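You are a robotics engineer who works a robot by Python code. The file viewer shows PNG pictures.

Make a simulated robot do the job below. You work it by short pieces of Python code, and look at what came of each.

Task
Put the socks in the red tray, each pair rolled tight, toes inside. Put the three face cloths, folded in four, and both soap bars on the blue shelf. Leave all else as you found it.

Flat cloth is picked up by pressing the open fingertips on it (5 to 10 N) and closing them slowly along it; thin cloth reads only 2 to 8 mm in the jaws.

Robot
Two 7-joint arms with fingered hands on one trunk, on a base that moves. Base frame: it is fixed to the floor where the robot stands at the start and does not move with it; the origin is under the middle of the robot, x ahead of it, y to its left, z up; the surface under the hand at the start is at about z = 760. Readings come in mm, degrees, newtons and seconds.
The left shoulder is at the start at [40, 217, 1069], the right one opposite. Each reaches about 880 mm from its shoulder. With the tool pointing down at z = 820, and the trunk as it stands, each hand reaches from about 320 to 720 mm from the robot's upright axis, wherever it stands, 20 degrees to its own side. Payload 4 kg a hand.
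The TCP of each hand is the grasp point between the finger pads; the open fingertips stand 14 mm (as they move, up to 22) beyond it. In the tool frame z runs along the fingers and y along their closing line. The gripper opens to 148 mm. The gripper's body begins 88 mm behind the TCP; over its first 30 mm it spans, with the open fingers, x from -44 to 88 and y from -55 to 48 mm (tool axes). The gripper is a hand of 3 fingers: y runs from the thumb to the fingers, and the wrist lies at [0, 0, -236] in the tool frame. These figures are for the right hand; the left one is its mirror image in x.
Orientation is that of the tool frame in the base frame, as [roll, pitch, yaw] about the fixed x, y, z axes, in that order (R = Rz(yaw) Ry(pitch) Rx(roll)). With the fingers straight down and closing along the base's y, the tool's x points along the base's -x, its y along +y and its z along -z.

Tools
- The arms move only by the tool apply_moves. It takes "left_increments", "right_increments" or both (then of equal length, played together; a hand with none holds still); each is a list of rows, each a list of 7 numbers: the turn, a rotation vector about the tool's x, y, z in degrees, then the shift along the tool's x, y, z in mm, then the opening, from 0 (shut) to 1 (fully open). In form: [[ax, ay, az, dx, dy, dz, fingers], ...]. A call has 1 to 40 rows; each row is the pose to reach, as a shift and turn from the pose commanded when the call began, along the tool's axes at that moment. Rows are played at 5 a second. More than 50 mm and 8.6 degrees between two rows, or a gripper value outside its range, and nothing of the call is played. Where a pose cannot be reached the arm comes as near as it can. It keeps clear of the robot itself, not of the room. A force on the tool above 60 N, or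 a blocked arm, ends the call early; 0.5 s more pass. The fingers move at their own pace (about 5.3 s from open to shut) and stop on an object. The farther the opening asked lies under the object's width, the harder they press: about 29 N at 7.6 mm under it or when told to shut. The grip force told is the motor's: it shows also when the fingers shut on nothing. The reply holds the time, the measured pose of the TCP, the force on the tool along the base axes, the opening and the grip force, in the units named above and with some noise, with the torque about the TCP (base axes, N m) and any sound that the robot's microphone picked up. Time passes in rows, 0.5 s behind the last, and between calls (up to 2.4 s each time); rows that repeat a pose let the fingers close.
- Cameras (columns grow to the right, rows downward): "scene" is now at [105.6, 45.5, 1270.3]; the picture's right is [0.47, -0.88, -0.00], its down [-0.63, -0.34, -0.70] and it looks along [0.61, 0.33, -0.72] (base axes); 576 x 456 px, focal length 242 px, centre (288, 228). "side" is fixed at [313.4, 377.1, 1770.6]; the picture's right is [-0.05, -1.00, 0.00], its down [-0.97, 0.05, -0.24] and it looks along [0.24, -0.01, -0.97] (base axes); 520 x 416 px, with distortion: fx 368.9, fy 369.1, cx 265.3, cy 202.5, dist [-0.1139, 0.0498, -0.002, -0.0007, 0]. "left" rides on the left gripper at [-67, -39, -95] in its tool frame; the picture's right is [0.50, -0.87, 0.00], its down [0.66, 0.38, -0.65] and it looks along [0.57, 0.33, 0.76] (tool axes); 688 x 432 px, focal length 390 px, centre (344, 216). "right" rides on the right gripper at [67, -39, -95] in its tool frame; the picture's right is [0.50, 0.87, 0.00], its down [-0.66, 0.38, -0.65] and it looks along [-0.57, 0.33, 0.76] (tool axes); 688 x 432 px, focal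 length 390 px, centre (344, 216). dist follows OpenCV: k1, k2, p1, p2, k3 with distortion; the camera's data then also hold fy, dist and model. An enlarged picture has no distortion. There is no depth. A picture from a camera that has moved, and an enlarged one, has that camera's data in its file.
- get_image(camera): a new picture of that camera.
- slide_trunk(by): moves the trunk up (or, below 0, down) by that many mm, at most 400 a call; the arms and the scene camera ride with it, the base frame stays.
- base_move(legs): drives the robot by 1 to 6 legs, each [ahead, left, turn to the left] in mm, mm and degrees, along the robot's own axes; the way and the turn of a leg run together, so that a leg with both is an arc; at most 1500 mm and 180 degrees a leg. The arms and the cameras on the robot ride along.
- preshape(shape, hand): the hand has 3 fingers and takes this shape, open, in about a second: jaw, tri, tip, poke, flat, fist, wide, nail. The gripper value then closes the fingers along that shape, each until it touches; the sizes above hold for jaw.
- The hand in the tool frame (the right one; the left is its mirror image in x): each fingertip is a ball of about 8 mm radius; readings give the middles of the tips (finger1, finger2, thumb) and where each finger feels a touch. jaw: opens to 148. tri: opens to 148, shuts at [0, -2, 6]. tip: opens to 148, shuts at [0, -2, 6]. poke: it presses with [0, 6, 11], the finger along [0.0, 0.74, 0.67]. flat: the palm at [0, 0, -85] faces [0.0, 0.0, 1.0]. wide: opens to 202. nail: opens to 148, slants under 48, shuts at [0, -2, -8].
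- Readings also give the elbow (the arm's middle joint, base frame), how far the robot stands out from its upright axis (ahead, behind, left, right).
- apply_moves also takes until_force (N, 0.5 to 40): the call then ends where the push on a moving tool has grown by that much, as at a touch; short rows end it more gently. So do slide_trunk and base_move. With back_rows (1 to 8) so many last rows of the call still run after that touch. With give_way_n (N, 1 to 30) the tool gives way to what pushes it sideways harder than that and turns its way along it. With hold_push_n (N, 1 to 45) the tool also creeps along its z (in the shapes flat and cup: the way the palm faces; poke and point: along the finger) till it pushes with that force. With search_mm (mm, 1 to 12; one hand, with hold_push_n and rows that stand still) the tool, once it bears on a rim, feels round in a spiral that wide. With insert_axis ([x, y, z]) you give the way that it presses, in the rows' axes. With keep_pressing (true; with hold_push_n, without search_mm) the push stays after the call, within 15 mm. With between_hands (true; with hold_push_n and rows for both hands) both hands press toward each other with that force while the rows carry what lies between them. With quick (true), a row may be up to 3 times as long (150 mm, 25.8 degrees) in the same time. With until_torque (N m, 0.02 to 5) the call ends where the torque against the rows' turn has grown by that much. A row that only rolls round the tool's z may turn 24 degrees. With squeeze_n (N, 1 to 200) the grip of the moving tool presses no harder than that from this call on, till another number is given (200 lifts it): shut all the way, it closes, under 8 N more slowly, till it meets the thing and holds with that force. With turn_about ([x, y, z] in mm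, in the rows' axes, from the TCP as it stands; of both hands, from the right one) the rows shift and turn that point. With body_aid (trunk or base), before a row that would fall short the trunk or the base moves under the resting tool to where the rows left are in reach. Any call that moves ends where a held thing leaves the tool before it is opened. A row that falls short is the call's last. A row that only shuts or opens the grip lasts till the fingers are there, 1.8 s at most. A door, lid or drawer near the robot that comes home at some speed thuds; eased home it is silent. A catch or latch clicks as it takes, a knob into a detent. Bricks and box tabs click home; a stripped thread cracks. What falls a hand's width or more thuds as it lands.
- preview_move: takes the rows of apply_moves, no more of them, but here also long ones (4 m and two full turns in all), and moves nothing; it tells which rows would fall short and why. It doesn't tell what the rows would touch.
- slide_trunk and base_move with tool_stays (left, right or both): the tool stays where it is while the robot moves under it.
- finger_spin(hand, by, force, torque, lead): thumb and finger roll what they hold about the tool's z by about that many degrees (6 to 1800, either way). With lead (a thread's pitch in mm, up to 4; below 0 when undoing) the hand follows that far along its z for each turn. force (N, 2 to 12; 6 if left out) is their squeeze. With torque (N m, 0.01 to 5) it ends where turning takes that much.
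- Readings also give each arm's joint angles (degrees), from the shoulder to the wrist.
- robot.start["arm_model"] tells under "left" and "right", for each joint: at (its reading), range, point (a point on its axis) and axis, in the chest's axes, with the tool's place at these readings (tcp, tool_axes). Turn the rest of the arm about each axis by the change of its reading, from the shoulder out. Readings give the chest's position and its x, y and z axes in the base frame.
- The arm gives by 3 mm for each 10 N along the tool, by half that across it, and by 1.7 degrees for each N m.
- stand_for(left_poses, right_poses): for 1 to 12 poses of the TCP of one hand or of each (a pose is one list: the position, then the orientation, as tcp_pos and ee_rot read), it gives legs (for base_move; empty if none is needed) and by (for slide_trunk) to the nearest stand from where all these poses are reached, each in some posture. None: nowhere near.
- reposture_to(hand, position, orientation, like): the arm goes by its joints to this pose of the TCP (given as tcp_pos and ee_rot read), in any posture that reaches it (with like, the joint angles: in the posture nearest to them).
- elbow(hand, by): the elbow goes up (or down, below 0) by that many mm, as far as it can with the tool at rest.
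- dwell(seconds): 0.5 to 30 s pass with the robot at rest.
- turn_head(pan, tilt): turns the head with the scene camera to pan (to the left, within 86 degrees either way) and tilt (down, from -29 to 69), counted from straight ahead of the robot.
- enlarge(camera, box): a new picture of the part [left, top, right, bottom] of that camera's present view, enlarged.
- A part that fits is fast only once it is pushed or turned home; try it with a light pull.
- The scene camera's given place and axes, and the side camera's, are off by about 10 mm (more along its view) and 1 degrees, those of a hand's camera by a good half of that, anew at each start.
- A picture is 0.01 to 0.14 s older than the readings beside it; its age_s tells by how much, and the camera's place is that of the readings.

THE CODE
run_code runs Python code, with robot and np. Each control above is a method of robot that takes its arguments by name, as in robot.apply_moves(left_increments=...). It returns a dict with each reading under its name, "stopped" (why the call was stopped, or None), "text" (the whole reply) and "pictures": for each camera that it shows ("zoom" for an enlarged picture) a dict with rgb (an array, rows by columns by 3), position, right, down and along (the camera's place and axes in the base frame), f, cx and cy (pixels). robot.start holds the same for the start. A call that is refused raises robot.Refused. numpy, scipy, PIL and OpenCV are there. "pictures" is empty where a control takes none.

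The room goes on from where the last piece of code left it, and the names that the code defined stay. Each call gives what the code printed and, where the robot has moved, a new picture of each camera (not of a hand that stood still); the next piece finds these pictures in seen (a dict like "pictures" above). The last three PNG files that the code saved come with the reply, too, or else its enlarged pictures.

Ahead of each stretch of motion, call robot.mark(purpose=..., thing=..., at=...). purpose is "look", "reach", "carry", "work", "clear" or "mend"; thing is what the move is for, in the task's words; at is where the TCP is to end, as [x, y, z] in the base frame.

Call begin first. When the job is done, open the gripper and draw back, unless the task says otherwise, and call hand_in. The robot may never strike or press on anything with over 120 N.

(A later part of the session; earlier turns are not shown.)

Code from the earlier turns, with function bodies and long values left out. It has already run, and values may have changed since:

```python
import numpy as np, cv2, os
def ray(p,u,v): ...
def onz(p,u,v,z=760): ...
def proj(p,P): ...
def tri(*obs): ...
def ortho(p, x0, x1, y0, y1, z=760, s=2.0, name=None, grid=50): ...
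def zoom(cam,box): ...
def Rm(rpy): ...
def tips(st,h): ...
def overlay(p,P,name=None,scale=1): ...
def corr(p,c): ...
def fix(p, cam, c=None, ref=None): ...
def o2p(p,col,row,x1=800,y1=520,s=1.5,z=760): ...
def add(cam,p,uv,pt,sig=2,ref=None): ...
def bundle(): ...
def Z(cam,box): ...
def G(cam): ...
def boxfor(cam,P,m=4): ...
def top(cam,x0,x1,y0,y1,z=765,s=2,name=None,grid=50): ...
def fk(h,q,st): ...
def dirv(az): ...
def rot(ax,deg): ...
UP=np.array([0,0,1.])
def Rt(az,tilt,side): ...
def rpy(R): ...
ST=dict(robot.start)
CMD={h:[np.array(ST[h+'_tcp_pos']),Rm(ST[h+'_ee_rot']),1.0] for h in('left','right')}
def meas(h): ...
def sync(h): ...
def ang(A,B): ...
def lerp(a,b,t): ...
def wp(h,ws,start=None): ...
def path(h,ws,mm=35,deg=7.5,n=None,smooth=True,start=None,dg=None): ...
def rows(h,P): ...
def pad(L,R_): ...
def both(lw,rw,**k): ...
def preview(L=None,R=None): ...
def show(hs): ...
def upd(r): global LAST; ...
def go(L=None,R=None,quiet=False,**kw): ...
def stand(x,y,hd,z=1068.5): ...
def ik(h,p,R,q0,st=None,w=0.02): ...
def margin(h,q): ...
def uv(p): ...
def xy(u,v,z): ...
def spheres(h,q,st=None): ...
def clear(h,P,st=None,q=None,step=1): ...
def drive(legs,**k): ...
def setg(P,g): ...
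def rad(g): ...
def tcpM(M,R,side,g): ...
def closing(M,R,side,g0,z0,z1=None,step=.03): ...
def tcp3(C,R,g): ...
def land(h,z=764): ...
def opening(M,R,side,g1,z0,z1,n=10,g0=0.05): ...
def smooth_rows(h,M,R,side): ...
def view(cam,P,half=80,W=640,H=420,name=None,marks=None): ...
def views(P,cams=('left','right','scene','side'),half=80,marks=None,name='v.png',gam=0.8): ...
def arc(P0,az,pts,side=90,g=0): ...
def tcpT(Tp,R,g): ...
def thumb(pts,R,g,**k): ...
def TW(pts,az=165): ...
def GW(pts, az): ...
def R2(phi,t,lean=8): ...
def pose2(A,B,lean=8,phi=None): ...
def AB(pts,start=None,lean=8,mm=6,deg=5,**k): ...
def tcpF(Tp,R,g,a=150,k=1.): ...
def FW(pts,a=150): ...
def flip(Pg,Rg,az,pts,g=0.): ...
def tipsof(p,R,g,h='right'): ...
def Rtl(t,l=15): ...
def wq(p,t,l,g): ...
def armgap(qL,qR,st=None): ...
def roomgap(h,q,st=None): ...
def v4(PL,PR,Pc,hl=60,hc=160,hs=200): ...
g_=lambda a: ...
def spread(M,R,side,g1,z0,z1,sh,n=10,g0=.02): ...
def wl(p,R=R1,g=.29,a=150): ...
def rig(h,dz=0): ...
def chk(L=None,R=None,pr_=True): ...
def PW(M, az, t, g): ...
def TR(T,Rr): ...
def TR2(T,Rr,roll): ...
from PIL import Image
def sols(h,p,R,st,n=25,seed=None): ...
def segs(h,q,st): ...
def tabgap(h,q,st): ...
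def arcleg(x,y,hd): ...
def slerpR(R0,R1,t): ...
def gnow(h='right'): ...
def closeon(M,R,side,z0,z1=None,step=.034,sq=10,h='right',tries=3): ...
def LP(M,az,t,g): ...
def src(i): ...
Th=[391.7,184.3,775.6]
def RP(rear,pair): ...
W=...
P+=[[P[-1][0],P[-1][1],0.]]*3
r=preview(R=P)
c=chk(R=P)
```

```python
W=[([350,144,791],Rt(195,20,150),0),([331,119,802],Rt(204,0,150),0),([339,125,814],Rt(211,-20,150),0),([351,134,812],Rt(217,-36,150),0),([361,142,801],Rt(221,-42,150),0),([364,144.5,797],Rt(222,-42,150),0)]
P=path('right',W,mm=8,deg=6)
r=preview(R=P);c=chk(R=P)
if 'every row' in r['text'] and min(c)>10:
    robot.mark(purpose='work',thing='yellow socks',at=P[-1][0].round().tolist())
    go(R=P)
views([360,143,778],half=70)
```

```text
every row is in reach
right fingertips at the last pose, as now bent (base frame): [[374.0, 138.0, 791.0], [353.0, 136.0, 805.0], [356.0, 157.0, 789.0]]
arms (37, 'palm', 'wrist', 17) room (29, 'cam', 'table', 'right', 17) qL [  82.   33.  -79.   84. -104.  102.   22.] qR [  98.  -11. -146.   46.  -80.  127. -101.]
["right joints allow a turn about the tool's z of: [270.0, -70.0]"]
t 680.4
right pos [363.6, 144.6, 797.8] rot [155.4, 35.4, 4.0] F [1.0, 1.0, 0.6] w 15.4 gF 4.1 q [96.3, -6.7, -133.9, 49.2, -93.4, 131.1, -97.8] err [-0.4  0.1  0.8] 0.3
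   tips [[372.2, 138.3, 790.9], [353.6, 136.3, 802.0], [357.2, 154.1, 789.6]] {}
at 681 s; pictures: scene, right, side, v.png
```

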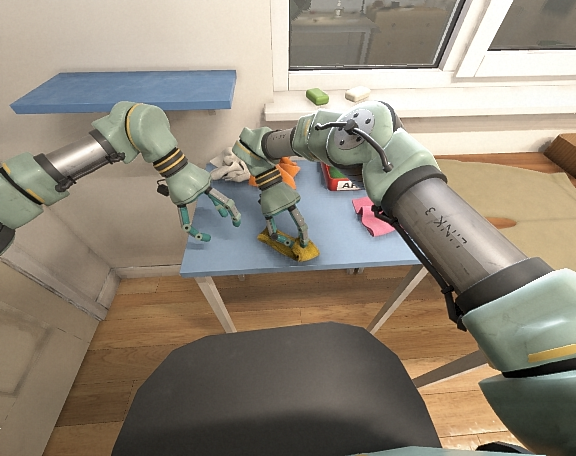

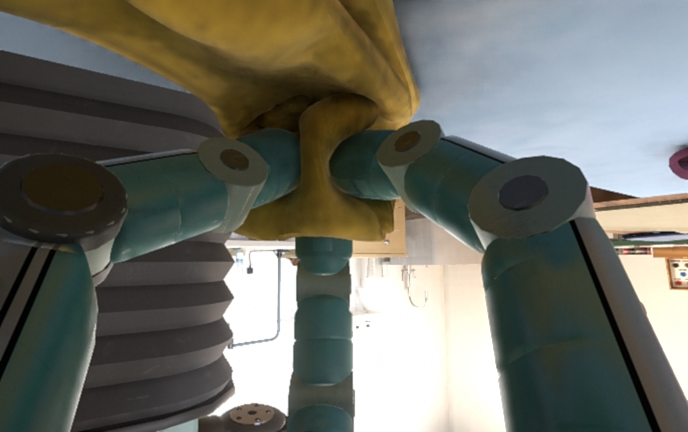

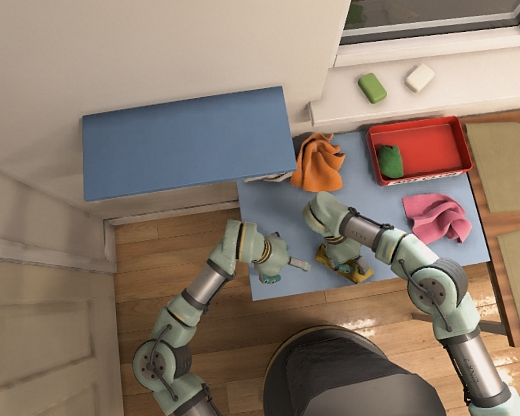

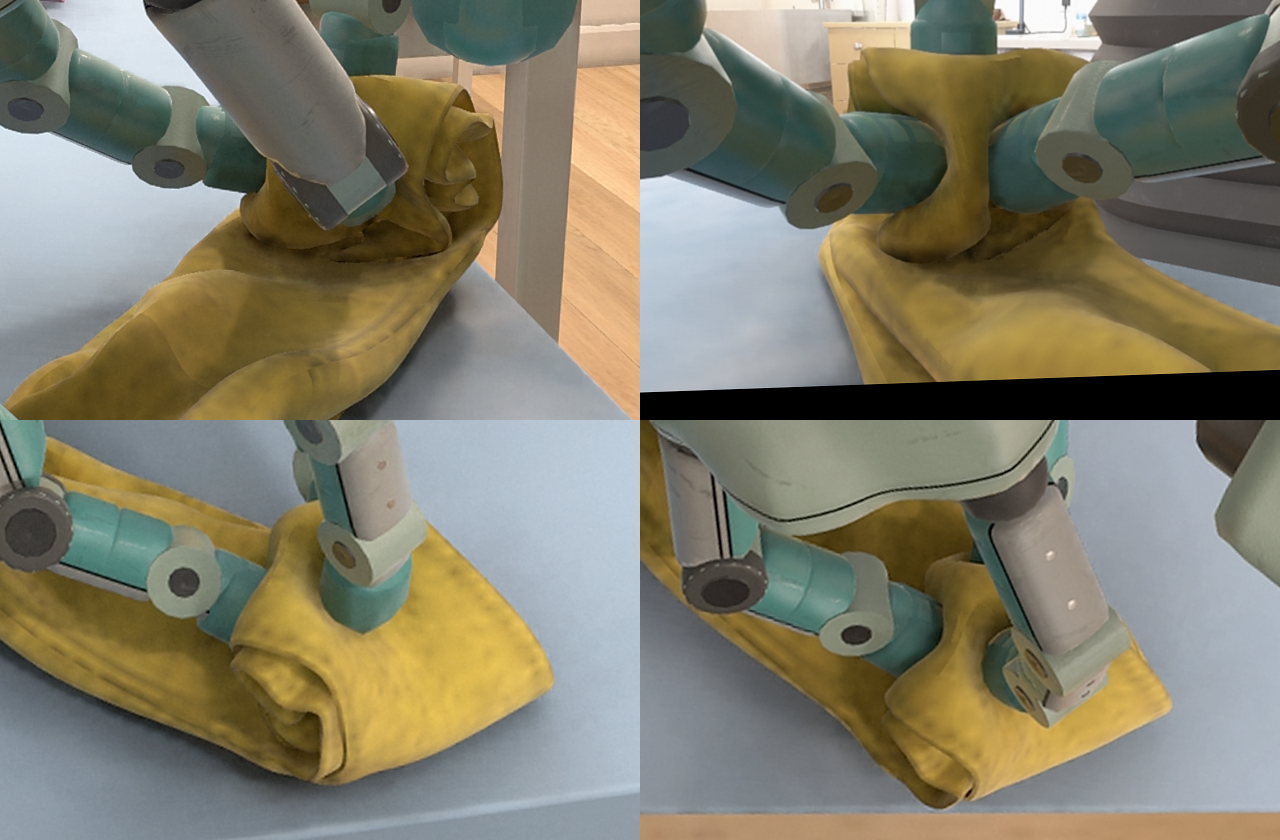

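```python
W=FW([([354,136.5,803],222,-36,.17),([356,138.5,804],222,-26,.26),([358.5,141,802],222,-15,.32),([360.5,143,797],222,-2,.34),([361.5,144,791],222,13,.33),([361.5,144,787],222,28,.30)])
P=path('right',W,mm=5,deg=5.5,dg=.036)
r=preview(R=P)
if 'every row' in r['text']:
    go(R=P)
views([365,148,775],half=70)
a=g_(top('right',310,450,90,230,z=778,s=4.5,grid=10)[0]);b=g_(top('side',300,510,80,290,z=766,s=3,grid=20)[0])
Image.fromarray(np.hstack([a,b])).save('t.png')
```

```text
every row is in reach
right fingertips at the last pose, as now bent (base frame): [[390.0, 157.0, 806.0], [372.0, 154.0, 797.0], [377.0, 174.0, 806.0]]
["right joints allow a turn about the tool's z of: [220.0, -200.0]"]
t 685.2
right pos [378.4, 159.8, 807.2] rot [-165.2, -24.0, 8.9] F [0.5, -0.2, 1.0] w 44.7 gF 0.1 q [94.9, 33.6, -106.9, 122.8, -140.9, 72.8, -14.9] err [-0.8 -0.2  0.7] 0.1
   tips [[407.7, 151.1, 809.5], [359.6, 143.3, 787.3], [372.8, 189.7, 809.1]] {}
at 685 s; pictures: scene, right, side, v.png, t.png
```

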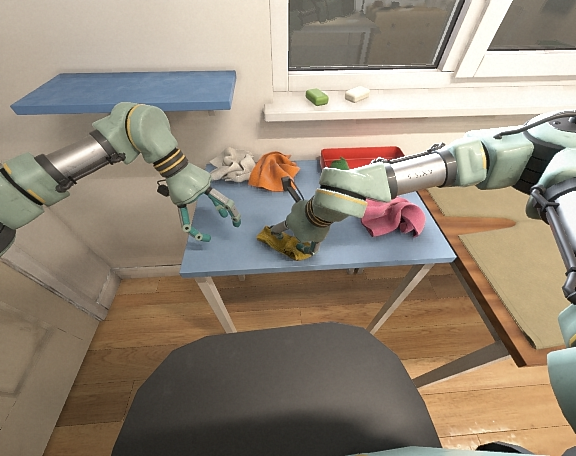

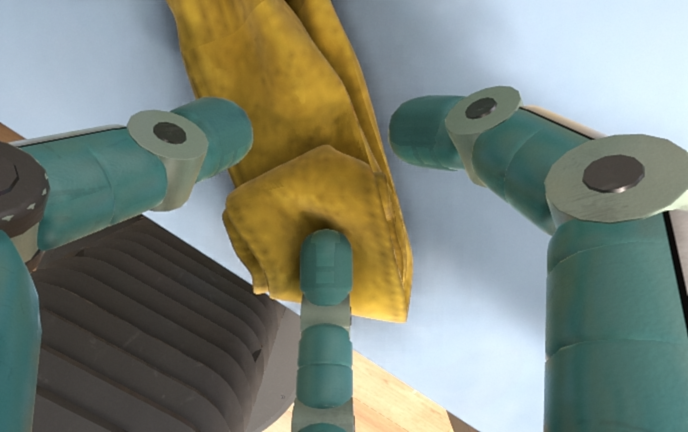

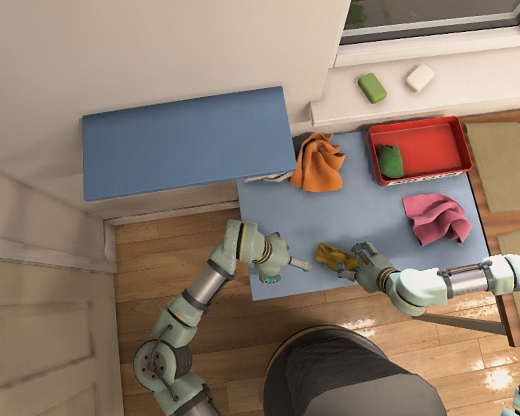

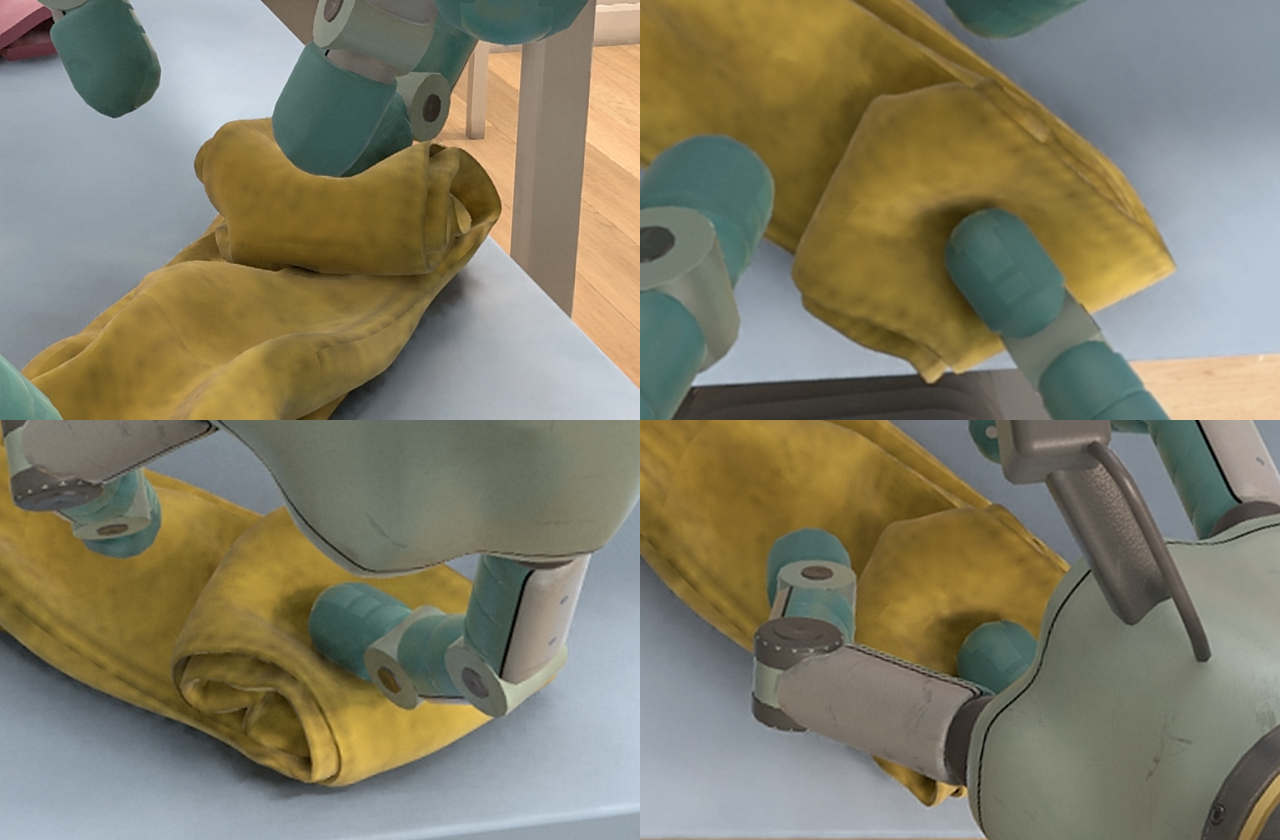

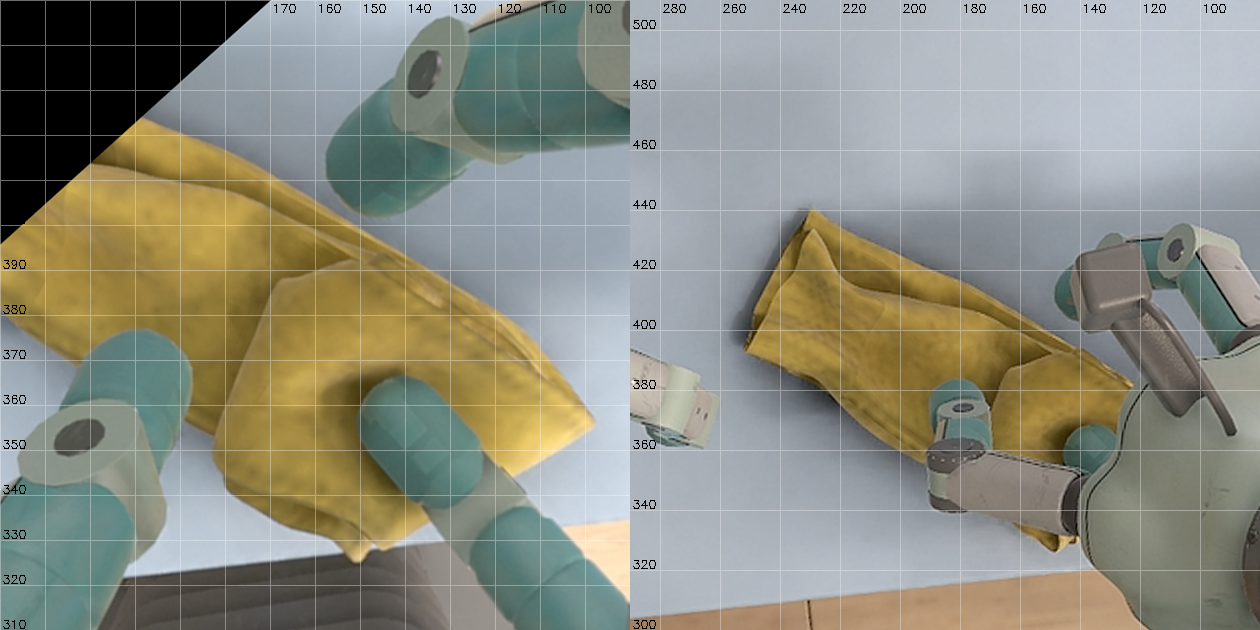

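```python
W=FW([([359.6,143.3,787],224,40,.11)])+[PW([373,158.5,796],226,15,.10),PW([373.5,159,789],226,-12,.10)]
P=path('right',W,mm=4,deg=5.5,dg=.033,smooth=False)
P2=path('right',[PW([373.5,159,771],226,-12,.10)],mm=1.8,start=P[-1])
r=preview(R=P+P2)
if 'every row' in r['text']:
    robot.mark(purpose='reach',thing='yellow sock roll',at=P[-1][0].round().tolist())
    go(R=P,quiet=True);print(ST['right_force'])
    go(R=P2,until_force=3)
    print(tipsof(*CMD['right']).round(1))
views([362,148,775],half=65)
```

```text
every row is in reach
right fingertips at the last pose, as now bent (base frame): [[396.0, 146.0, 770.0], [346.0, 131.0, 780.0], [359.0, 182.0, 770.0]]
[0.1, 0.5, 0.9]
["right joints allow a turn about the tool's z of: [260.0, -110.0]", "stopped in row 8 (right hand): the force on the tool changed by as much as was asked; the commanded pose now lies on the row's line, as far along as the tool got"]
STOPPED stopped in row 8 (right hand): the force on the tool changed by as much as was asked; the commanded pose now lies on the row's line, as far along as the tool got off: [('right', array([-0.2,  0.1,  9.7]), np.float64(0.2))]
t 691.0
right pos [368.9, 154.6, 788.2] rot [173.9, 10.5, 15.3] F [0.1, 0.1, 2.6] w 14.5 gF 0.0 q [99.8, 13.4, -114.6, 87.6, -100.5, 94.0, -57.3] err [0.1 0.1 0.8] 0.0
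   tips [[381.6, 150.0, 780.3], [357.6, 142.5, 785.8], [363.6, 168.0, 780.8]] {}
[[382.8 149.7 779.9]
 [357.5 142.8 784.8]
 [363.6 168.3 780. ]]
at 691 s; pictures: scene, right, side, v.png
```

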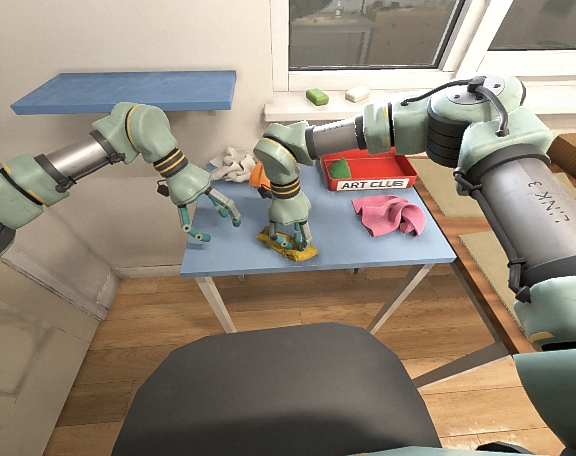

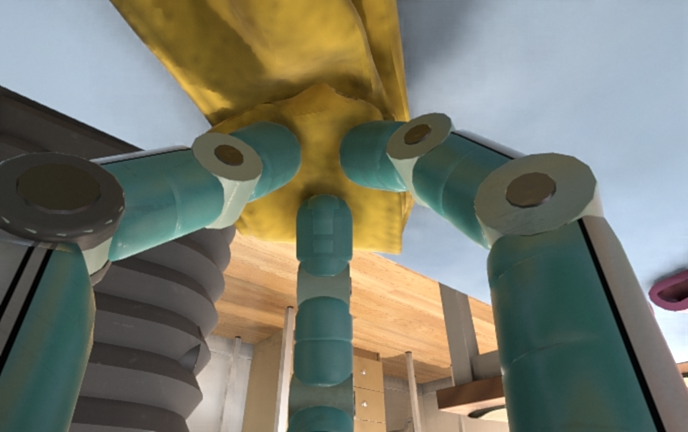

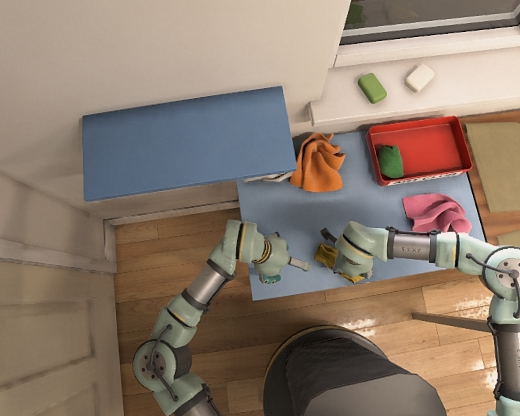

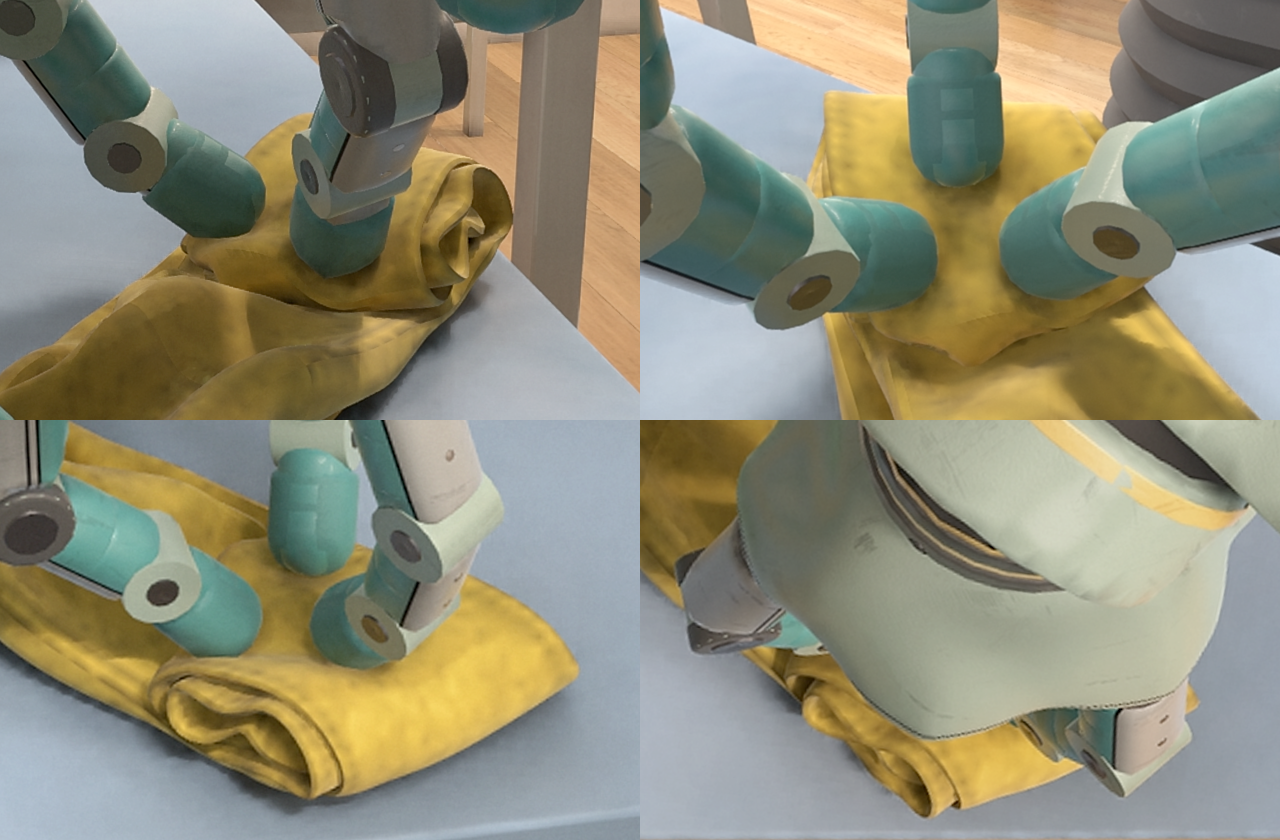

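```python
Th=[363.6,168.3,780]
W=[TR2(Th,[349,135,796],6),TR2(Th,[334,119,794],10),TR2(Th,[328,112,783],12),TR2(Th,[328,112,770.3],12)]
P=path('right',W,mm=5,deg=5.5,dg=.03,smooth=False)
for w in P[::2]+P[-1:]: print(round(w[2],2),tipsof(*w).round().tolist())
r=preview(R=P);c=chk(R=P)
if 'every row' in r['text'] and min(c)>10:
    go(R=P)
views([355,142,775],half=65)
Image.fromarray(g_(top('right',305,415,85,195,z=778,s=6,grid=10)[0])).save('t.png')
```

```text
az 213 t -28 g 0.20 | az 208 t -16 g 0.35 | az 208 t -3 g 0.41 | az 207 t 10 g 0.42 | 0.13 [[384.0, 146.0, 781.0], [355.0, 140.0, 788.0], [363.0, 168.0, 780.0]]
0.19 [[386.0, 138.0, 783.0], [350.0, 136.0, 794.0], [363.0, 168.0, 780.0]]
0.24 [[388.0, 131.0, 784.0], [345.0, 131.0, 796.0], [363.0, 168.0, 780.0]]
0.3 [[391.0, 124.0, 786.0], [339.0, 125.0, 795.0], [363.0, 168.0, 780.0]]
0.36 [[393.0, 117.0, 789.0], [334.0, 119.0, 794.0], [364.0, 168.0, 780.0]]
0.4 [[394.0, 112.0, 791.0], [329.0, 113.0, 786.0], [364.0, 168.0, 780.0]]
0.42 [[393.0, 109.0, 792.0], [328.0, 112.0, 776.0], [364.0, 168.0, 780.0]]
0.42 [[392.0, 108.0, 792.0], [328.0, 112.0, 770.0], [364.0, 168.0, 780.0]]
every row is in reach
right fingertips at the last pose, as now bent (base frame): [[373.0, 122.0, 786.0], [348.0, 122.0, 777.0], [362.0, 144.0, 781.0]]
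arms (56, 'palm', 'wrist', 3) room (65, 'cam', 'table', 'right', 3) qL [  82.   33.  -79.   84. -104.  102.   22.] qR [ 101.   22. -116.  119. -135.   87.   -2.]
["right joints allow a turn about the tool's z of: [200.0, -190.0]"]
t 694.5
right pos [359.0, 129.4, 787.1] rot [179.1, -18.5, -3.6] F [0.2, 0.6, 0.2] w 61.8 gF 0.1 q [102.8, 21.5, -117.6, 119.8, -134.0, 85.6, 0.0] err [-0.2 -0.4  0.7] 0.3
   tips [[390.6, 108.3, 792.2], [328.3, 112.1, 771.7], [363.7, 168.4, 781.4]] {}
at 694 s; pictures: scene, right, side, v.png, t.png
```

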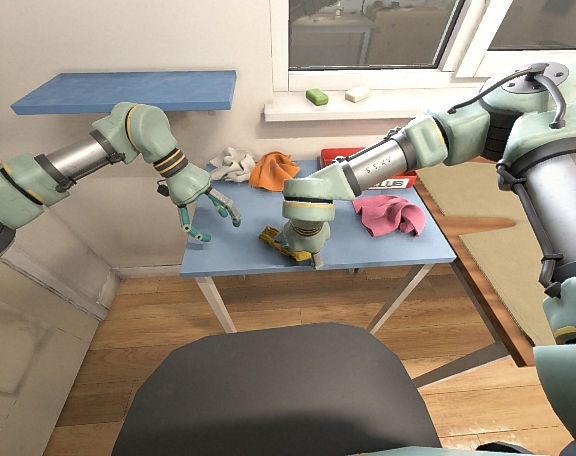

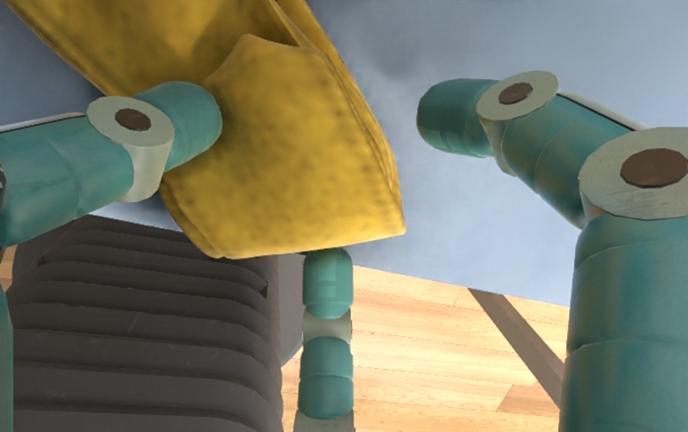

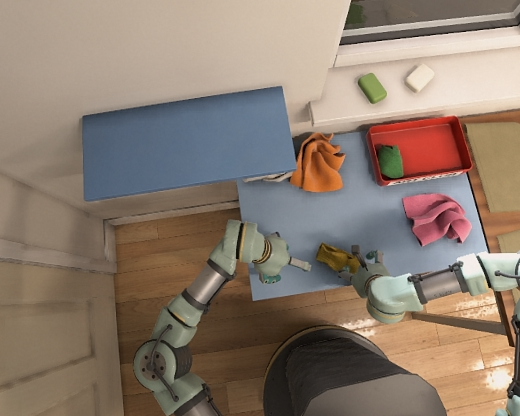

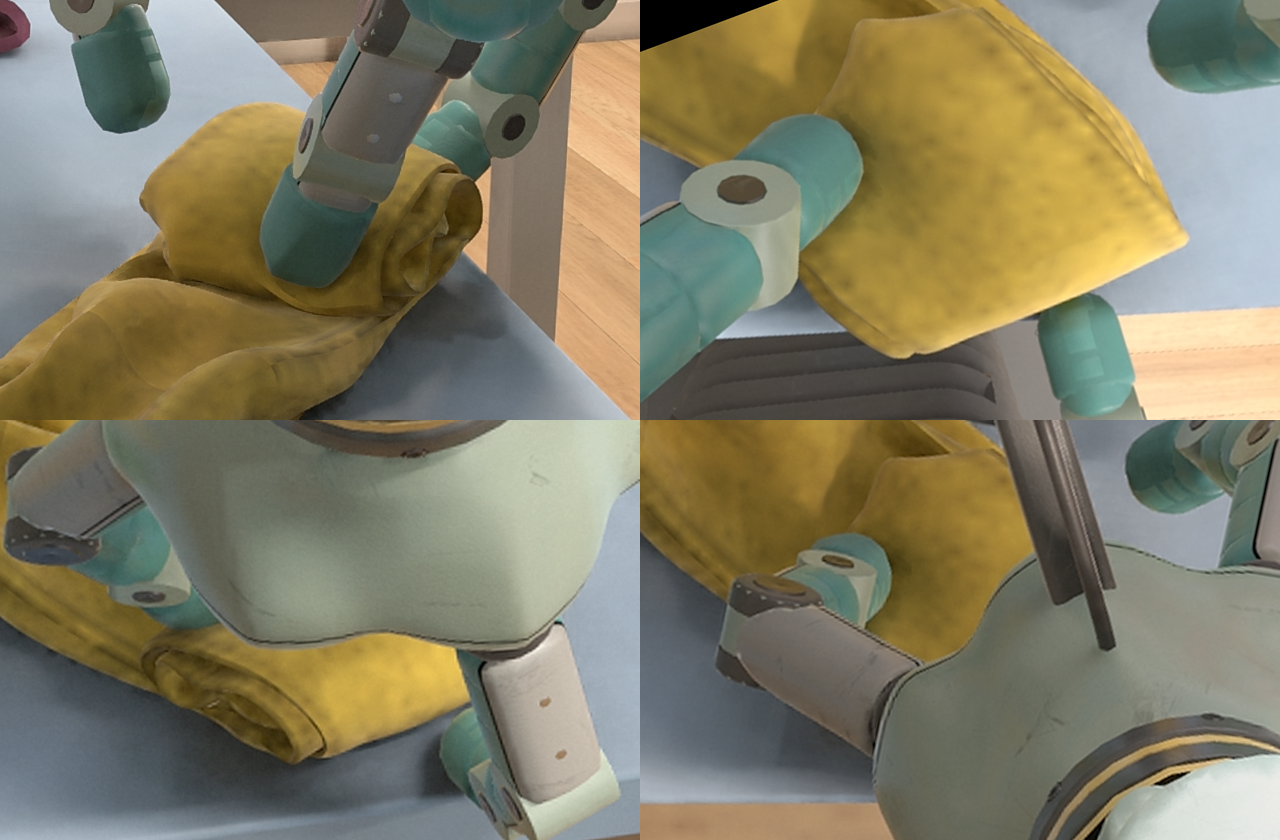

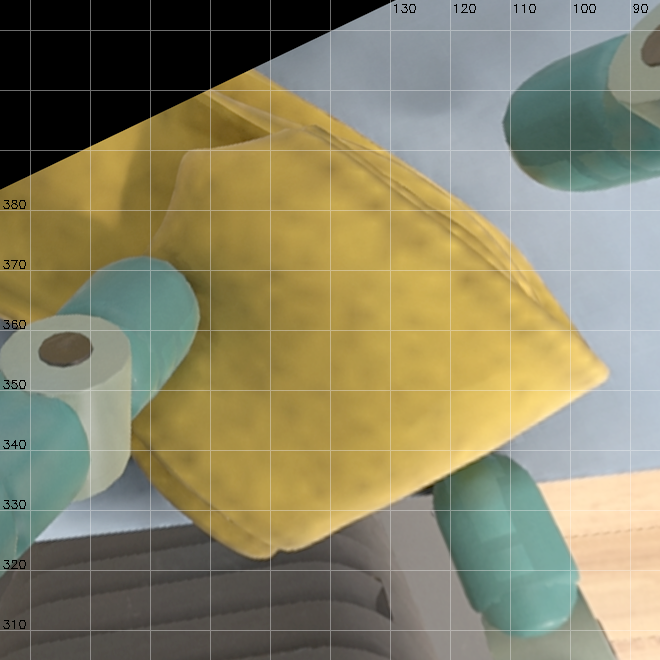

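```python
W=[TR2([363.6,168.3,780.5],[335,120,770.3],16),RP([338,123,770.3],[366,154,798]),RP([341,126,770.6],[362,149,794]),RP([344,129,771.5],[358,144.5,788])]
P=path('right',W,mm=4,deg=5,dg=.03,smooth=False)
P+=[[P[-1][0],P[-1][1],0.]]*3
print()
for w in P[::2]: print(round(w[2],2),tipsof(*w).round().tolist())
r=preview(R=P);c=chk(R=P)
if 'every row' in r['text'] and min(c)>10:
    go(R=P,squeeze_n=4)
views([355,142,778],half=65)
```

```text
az 209 t 12 g 0.34 | az 228 t 34 g 0.34 | az 228 t 37 g 0.24 | az 228 t 38 g 0.13 | 
0.39 [[390.0, 112.0, 793.0], [331.0, 115.0, 770.0], [364.0, 168.0, 780.0]]
0.34 [[387.0, 119.0, 794.0], [335.0, 120.0, 770.0], [363.0, 169.0, 781.0]]
0.34 [[388.0, 124.0, 795.0], [336.0, 120.0, 770.0], [357.0, 171.0, 787.0]]
0.34 [[388.0, 129.0, 796.0], [337.0, 121.0, 770.0], [350.0, 173.0, 793.0]]
0.34 [[387.0, 135.0, 798.0], [338.0, 123.0, 770.0], [345.0, 173.0, 798.0]]
0.28 [[382.0, 134.0, 796.0], [340.0, 125.0, 770.0], [345.0, 168.0, 796.0]]
0.22 [[377.0, 134.0, 793.0], [342.0, 127.0, 771.0], [346.0, 162.0, 793.0]]
0.16 [[372.0, 134.0, 790.0], [343.0, 128.0, 771.0], [346.0, 157.0, 790.0]]
0.0 [[361.0, 137.0, 785.0], [349.0, 135.0, 778.0], [350.0, 146.0, 785.0]]
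0.0 [[361.0, 137.0, 785.0], [349.0, 135.0, 778.0], [350.0, 146.0, 785.0]]
every row is in reach
right fingertips at the last pose, as now bent (base frame): [[388.0, 128.0, 795.0], [333.0, 117.0, 760.0], [338.0, 173.0, 795.0]]
arms (117, 'palm', 'cam', 2) room (64, 'palm', 'table', 'right', 15) qL [  82.   33.  -79.   84. -104.  102.   22.] qR [  94.   41. -118.  133. -161.   61.   -2.]
['left_mean force: [-0.22, 0.34, 0.9]', 'right_mean force: [0.67, 0.19, 0.85]', "right joints allow a turn about the tool's z of: [220.0, -180.0]"]
t 699.4
right pos [350.9, 136.1, 788.0] rot [-158.6, -32.5, 11.6] F [0.8, 0.3, 1.0] w 24.4 gF 4.3 q [94.0, 41.2, -117.2, 133.5, -161.8, 62.6, -2.5] err [ 0.1 -0.5  0.8] 0.1
   tips [[367.3, 133.4, 789.7], [343.9, 128.4, 774.9], [346.7, 154.5, 789.9]] {}
at 699 s; pictures: scene, right, side, v.png
```

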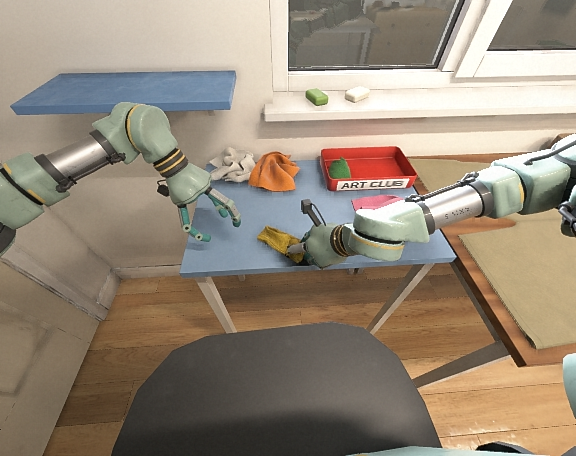

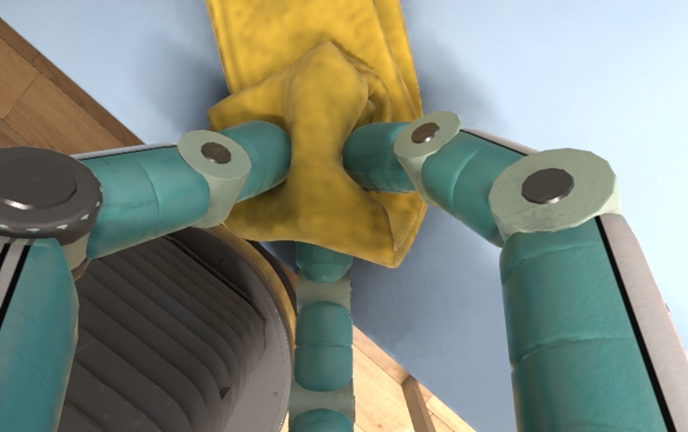

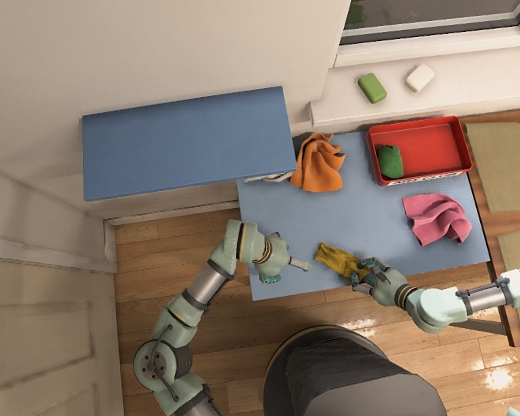

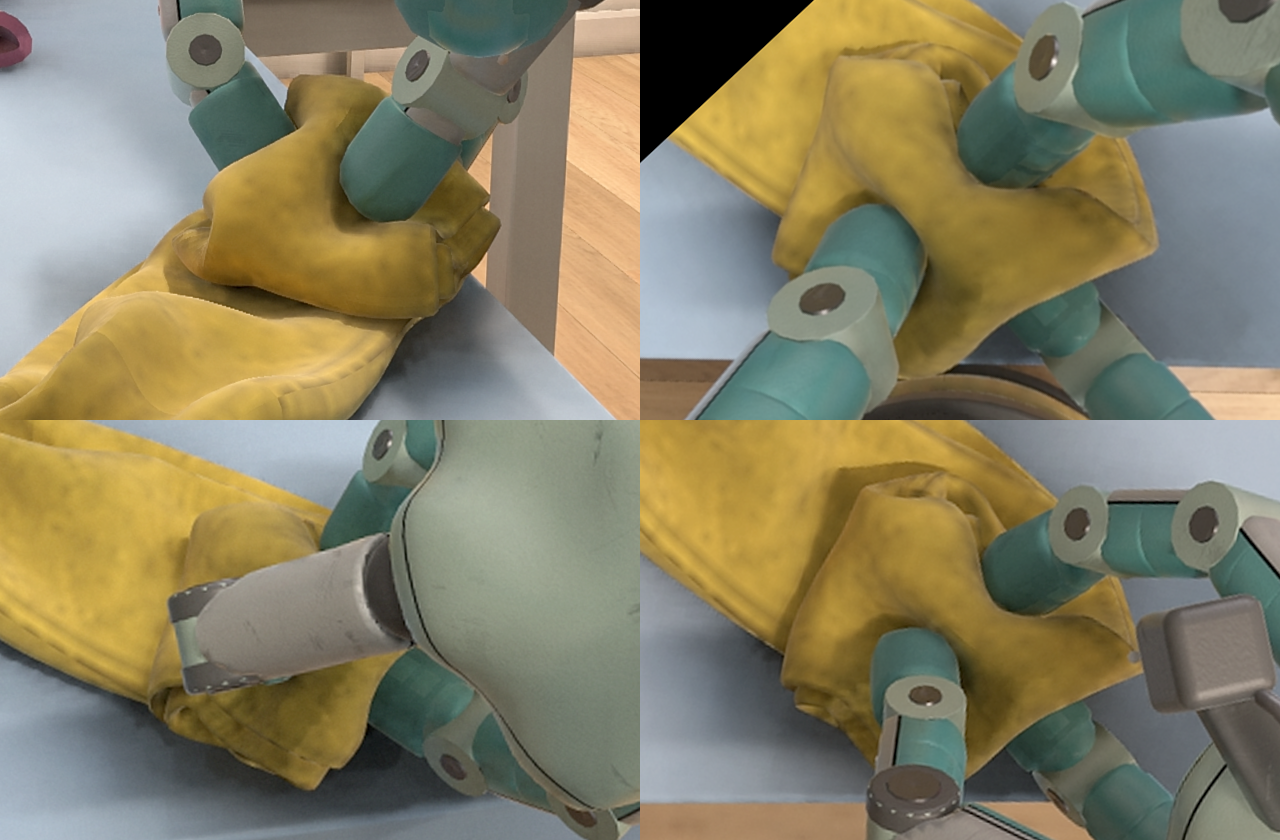

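```python
W=[([339,116,794],Rt(229,20,150),0),([335,110,808],Rt(231,0,150),0),([345,125,820],Rt(233,-20,150),0),([356,142,818],Rt(235,-36,150),0),([366,157,806],Rt(236,-42,150),0),([370,163,799],Rt(236,-42,150),0)]
P=path('right',W,mm=8,deg=6)
PL=path('left',[LP([350,410,825],72,28,.5)],n=9)
r=preview(L=PL,R=P);c=chk(L=PL,R=P)
if 'every row' in r['text'] and min(c)>10:
    robot.mark(purpose='work',thing='yellow socks',at=P[-1][0].round().tolist())
    go(L=PL,R=P)
views([365,158,778],half=70)
```

```text
every row is in reach
left fingertips at the last pose, as now bent (base frame): [[312.0, 422.0, 825.0], [332.0, 353.0, 857.0], [387.0, 398.0, 825.0]]
right fingertips at the last pose, as now bent (base frame): [[383.0, 158.0, 791.0], [361.0, 151.0, 807.0], [360.0, 174.0, 791.0]]
arms (62, 'palm', 'wrist', 16) room (26, 'wrist2', 'shelf', 'right', 16) qL [  81.   43.  -79.   89. -102.  103.   16.] qR [  97.  -16. -144.   43.  -90.  130. -112.]
["left joints allow a turn about the tool's z of: [190.0, -160.0]", "right joints allow a turn about the tool's z of: [300.0, -60.0]"]
t 704.1
left pos [344.9, 393.4, 841.6] rot [165.1, -24.0, -74.7] F [-0.2, 0.3, 0.0] w 73.4 gF 0.0 q [81.3, 43.5, -79.0, 90.4, -102.3, 103.0, 17.4] err [ 0.2 -0.4  0.7] 0.1
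   tips [[312.6, 421.3, 826.1], [332.3, 352.3, 857.9], [388.0, 398.4, 825.8]] {}
right pos [369.7, 162.6, 799.5] rot [155.7, 35.3, 18.2] F [0.0, 0.8, 0.6] w 19.7 gF 3.5 q [96.3, -12.3, -135.0, 47.2, -99.4, 132.2, -108.8] err [-0.3 -0.4  0.5] 0.1
   tips [[380.7, 157.9, 791.9], [361.0, 151.1, 805.8], [359.6, 173.2, 791.0]] {}
at 704 s; pictures: scene, right, left, side, v.png
```

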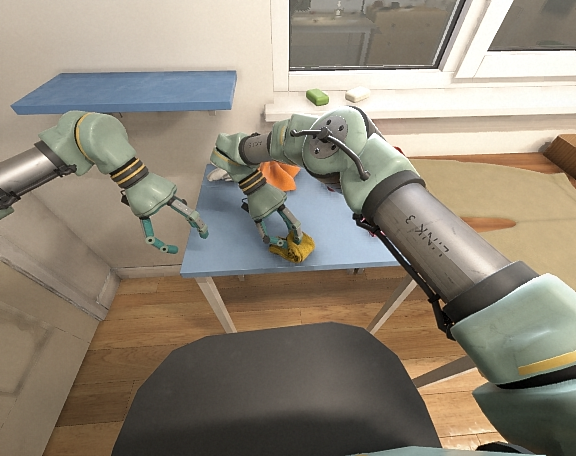

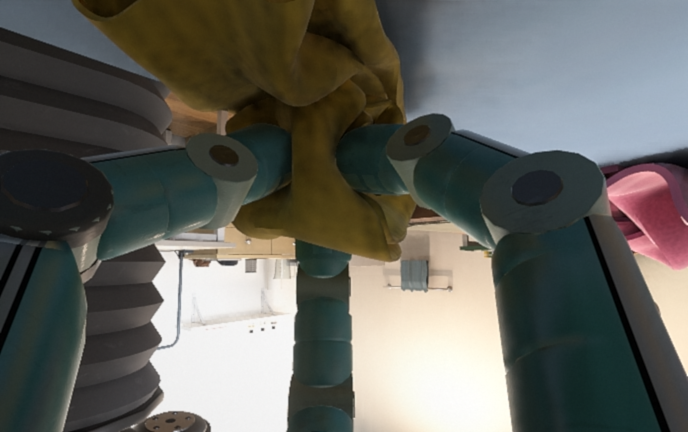

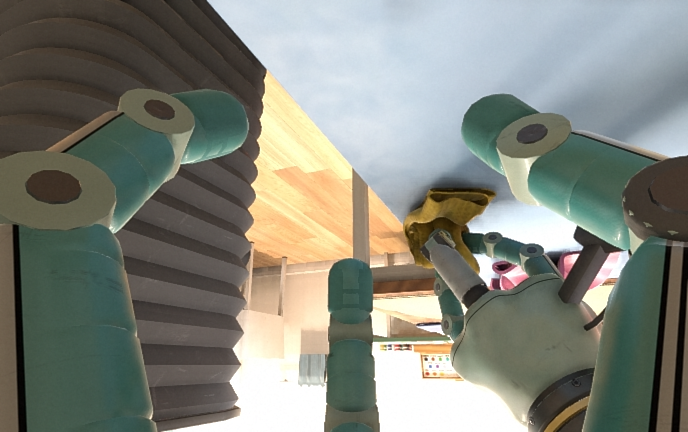

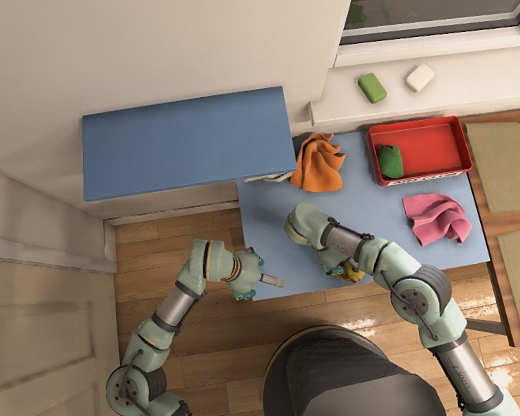

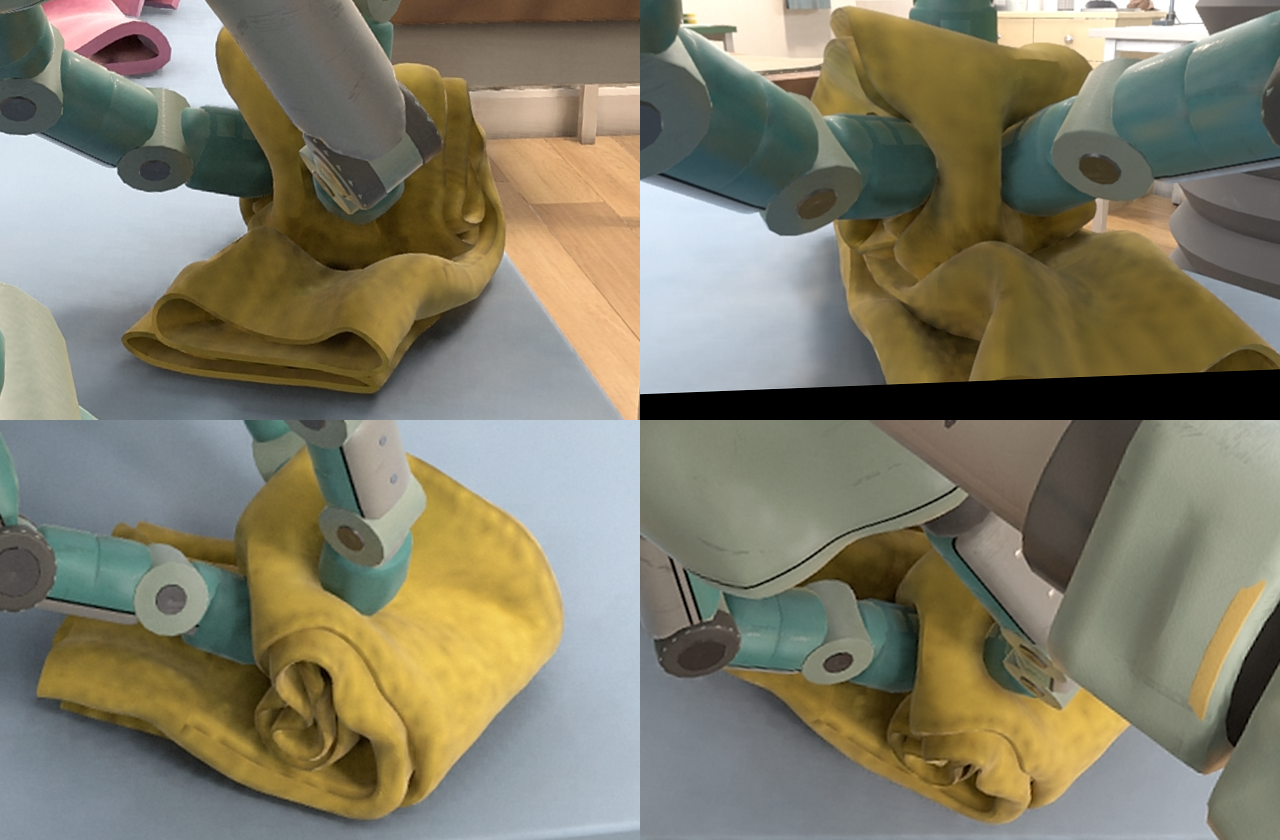

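```python
f=dirv(57);b0=np.array([361,151,0.])
W=FW([(b0+f*s+UP*z,az_,t,g) for s,z,az_,t,g in ((0,807,236,-36,.21),(3,808,236,-26,.29),(7,807,236,-15,.35),(12,803,236,-2,.36),(17,797,236,13,.35),(22,792,236,26,.32))])
P=path('right',W,mm=5,deg=5.5,dg=.036)
r=preview(R=P)
if 'every row' in r['text']:
    go(R=P)
views([372,168,778],half=70)
a=g_(top('right',310,450,100,240,z=778,s=4.5,grid=10)[0]);b=g_(top('side',300,510,80,290,z=766,s=3,grid=20)[0])
Image.fromarray(np.hstack([a,b])).save('t.png')
```

```text
every row is in reach
right fingertips at the last pose, as now bent (base frame): [[402.0, 191.0, 811.0], [381.0, 182.0, 801.0], [381.0, 206.0, 811.0]]
["right joints allow a turn about the tool's z of: [250.0, -170.0]"]
t 708.9
right pos [387.1, 190.8, 811.1] rot [-166.4, -22.4, 23.5] F [-0.9, -0.1, 0.9] w 47.3 gF 0.1 q [88.2, 31.8, -96.1, 114.5, -132.2, 74.9, -40.8] err [-0.3 -0.1 -0.2] 0.2
   tips [[419.2, 189.5, 812.0], [372.3, 169.1, 791.5], [374.1, 219.9, 812.1]] {}
at 709 s; pictures: scene, right, side, v.png, t.png
```

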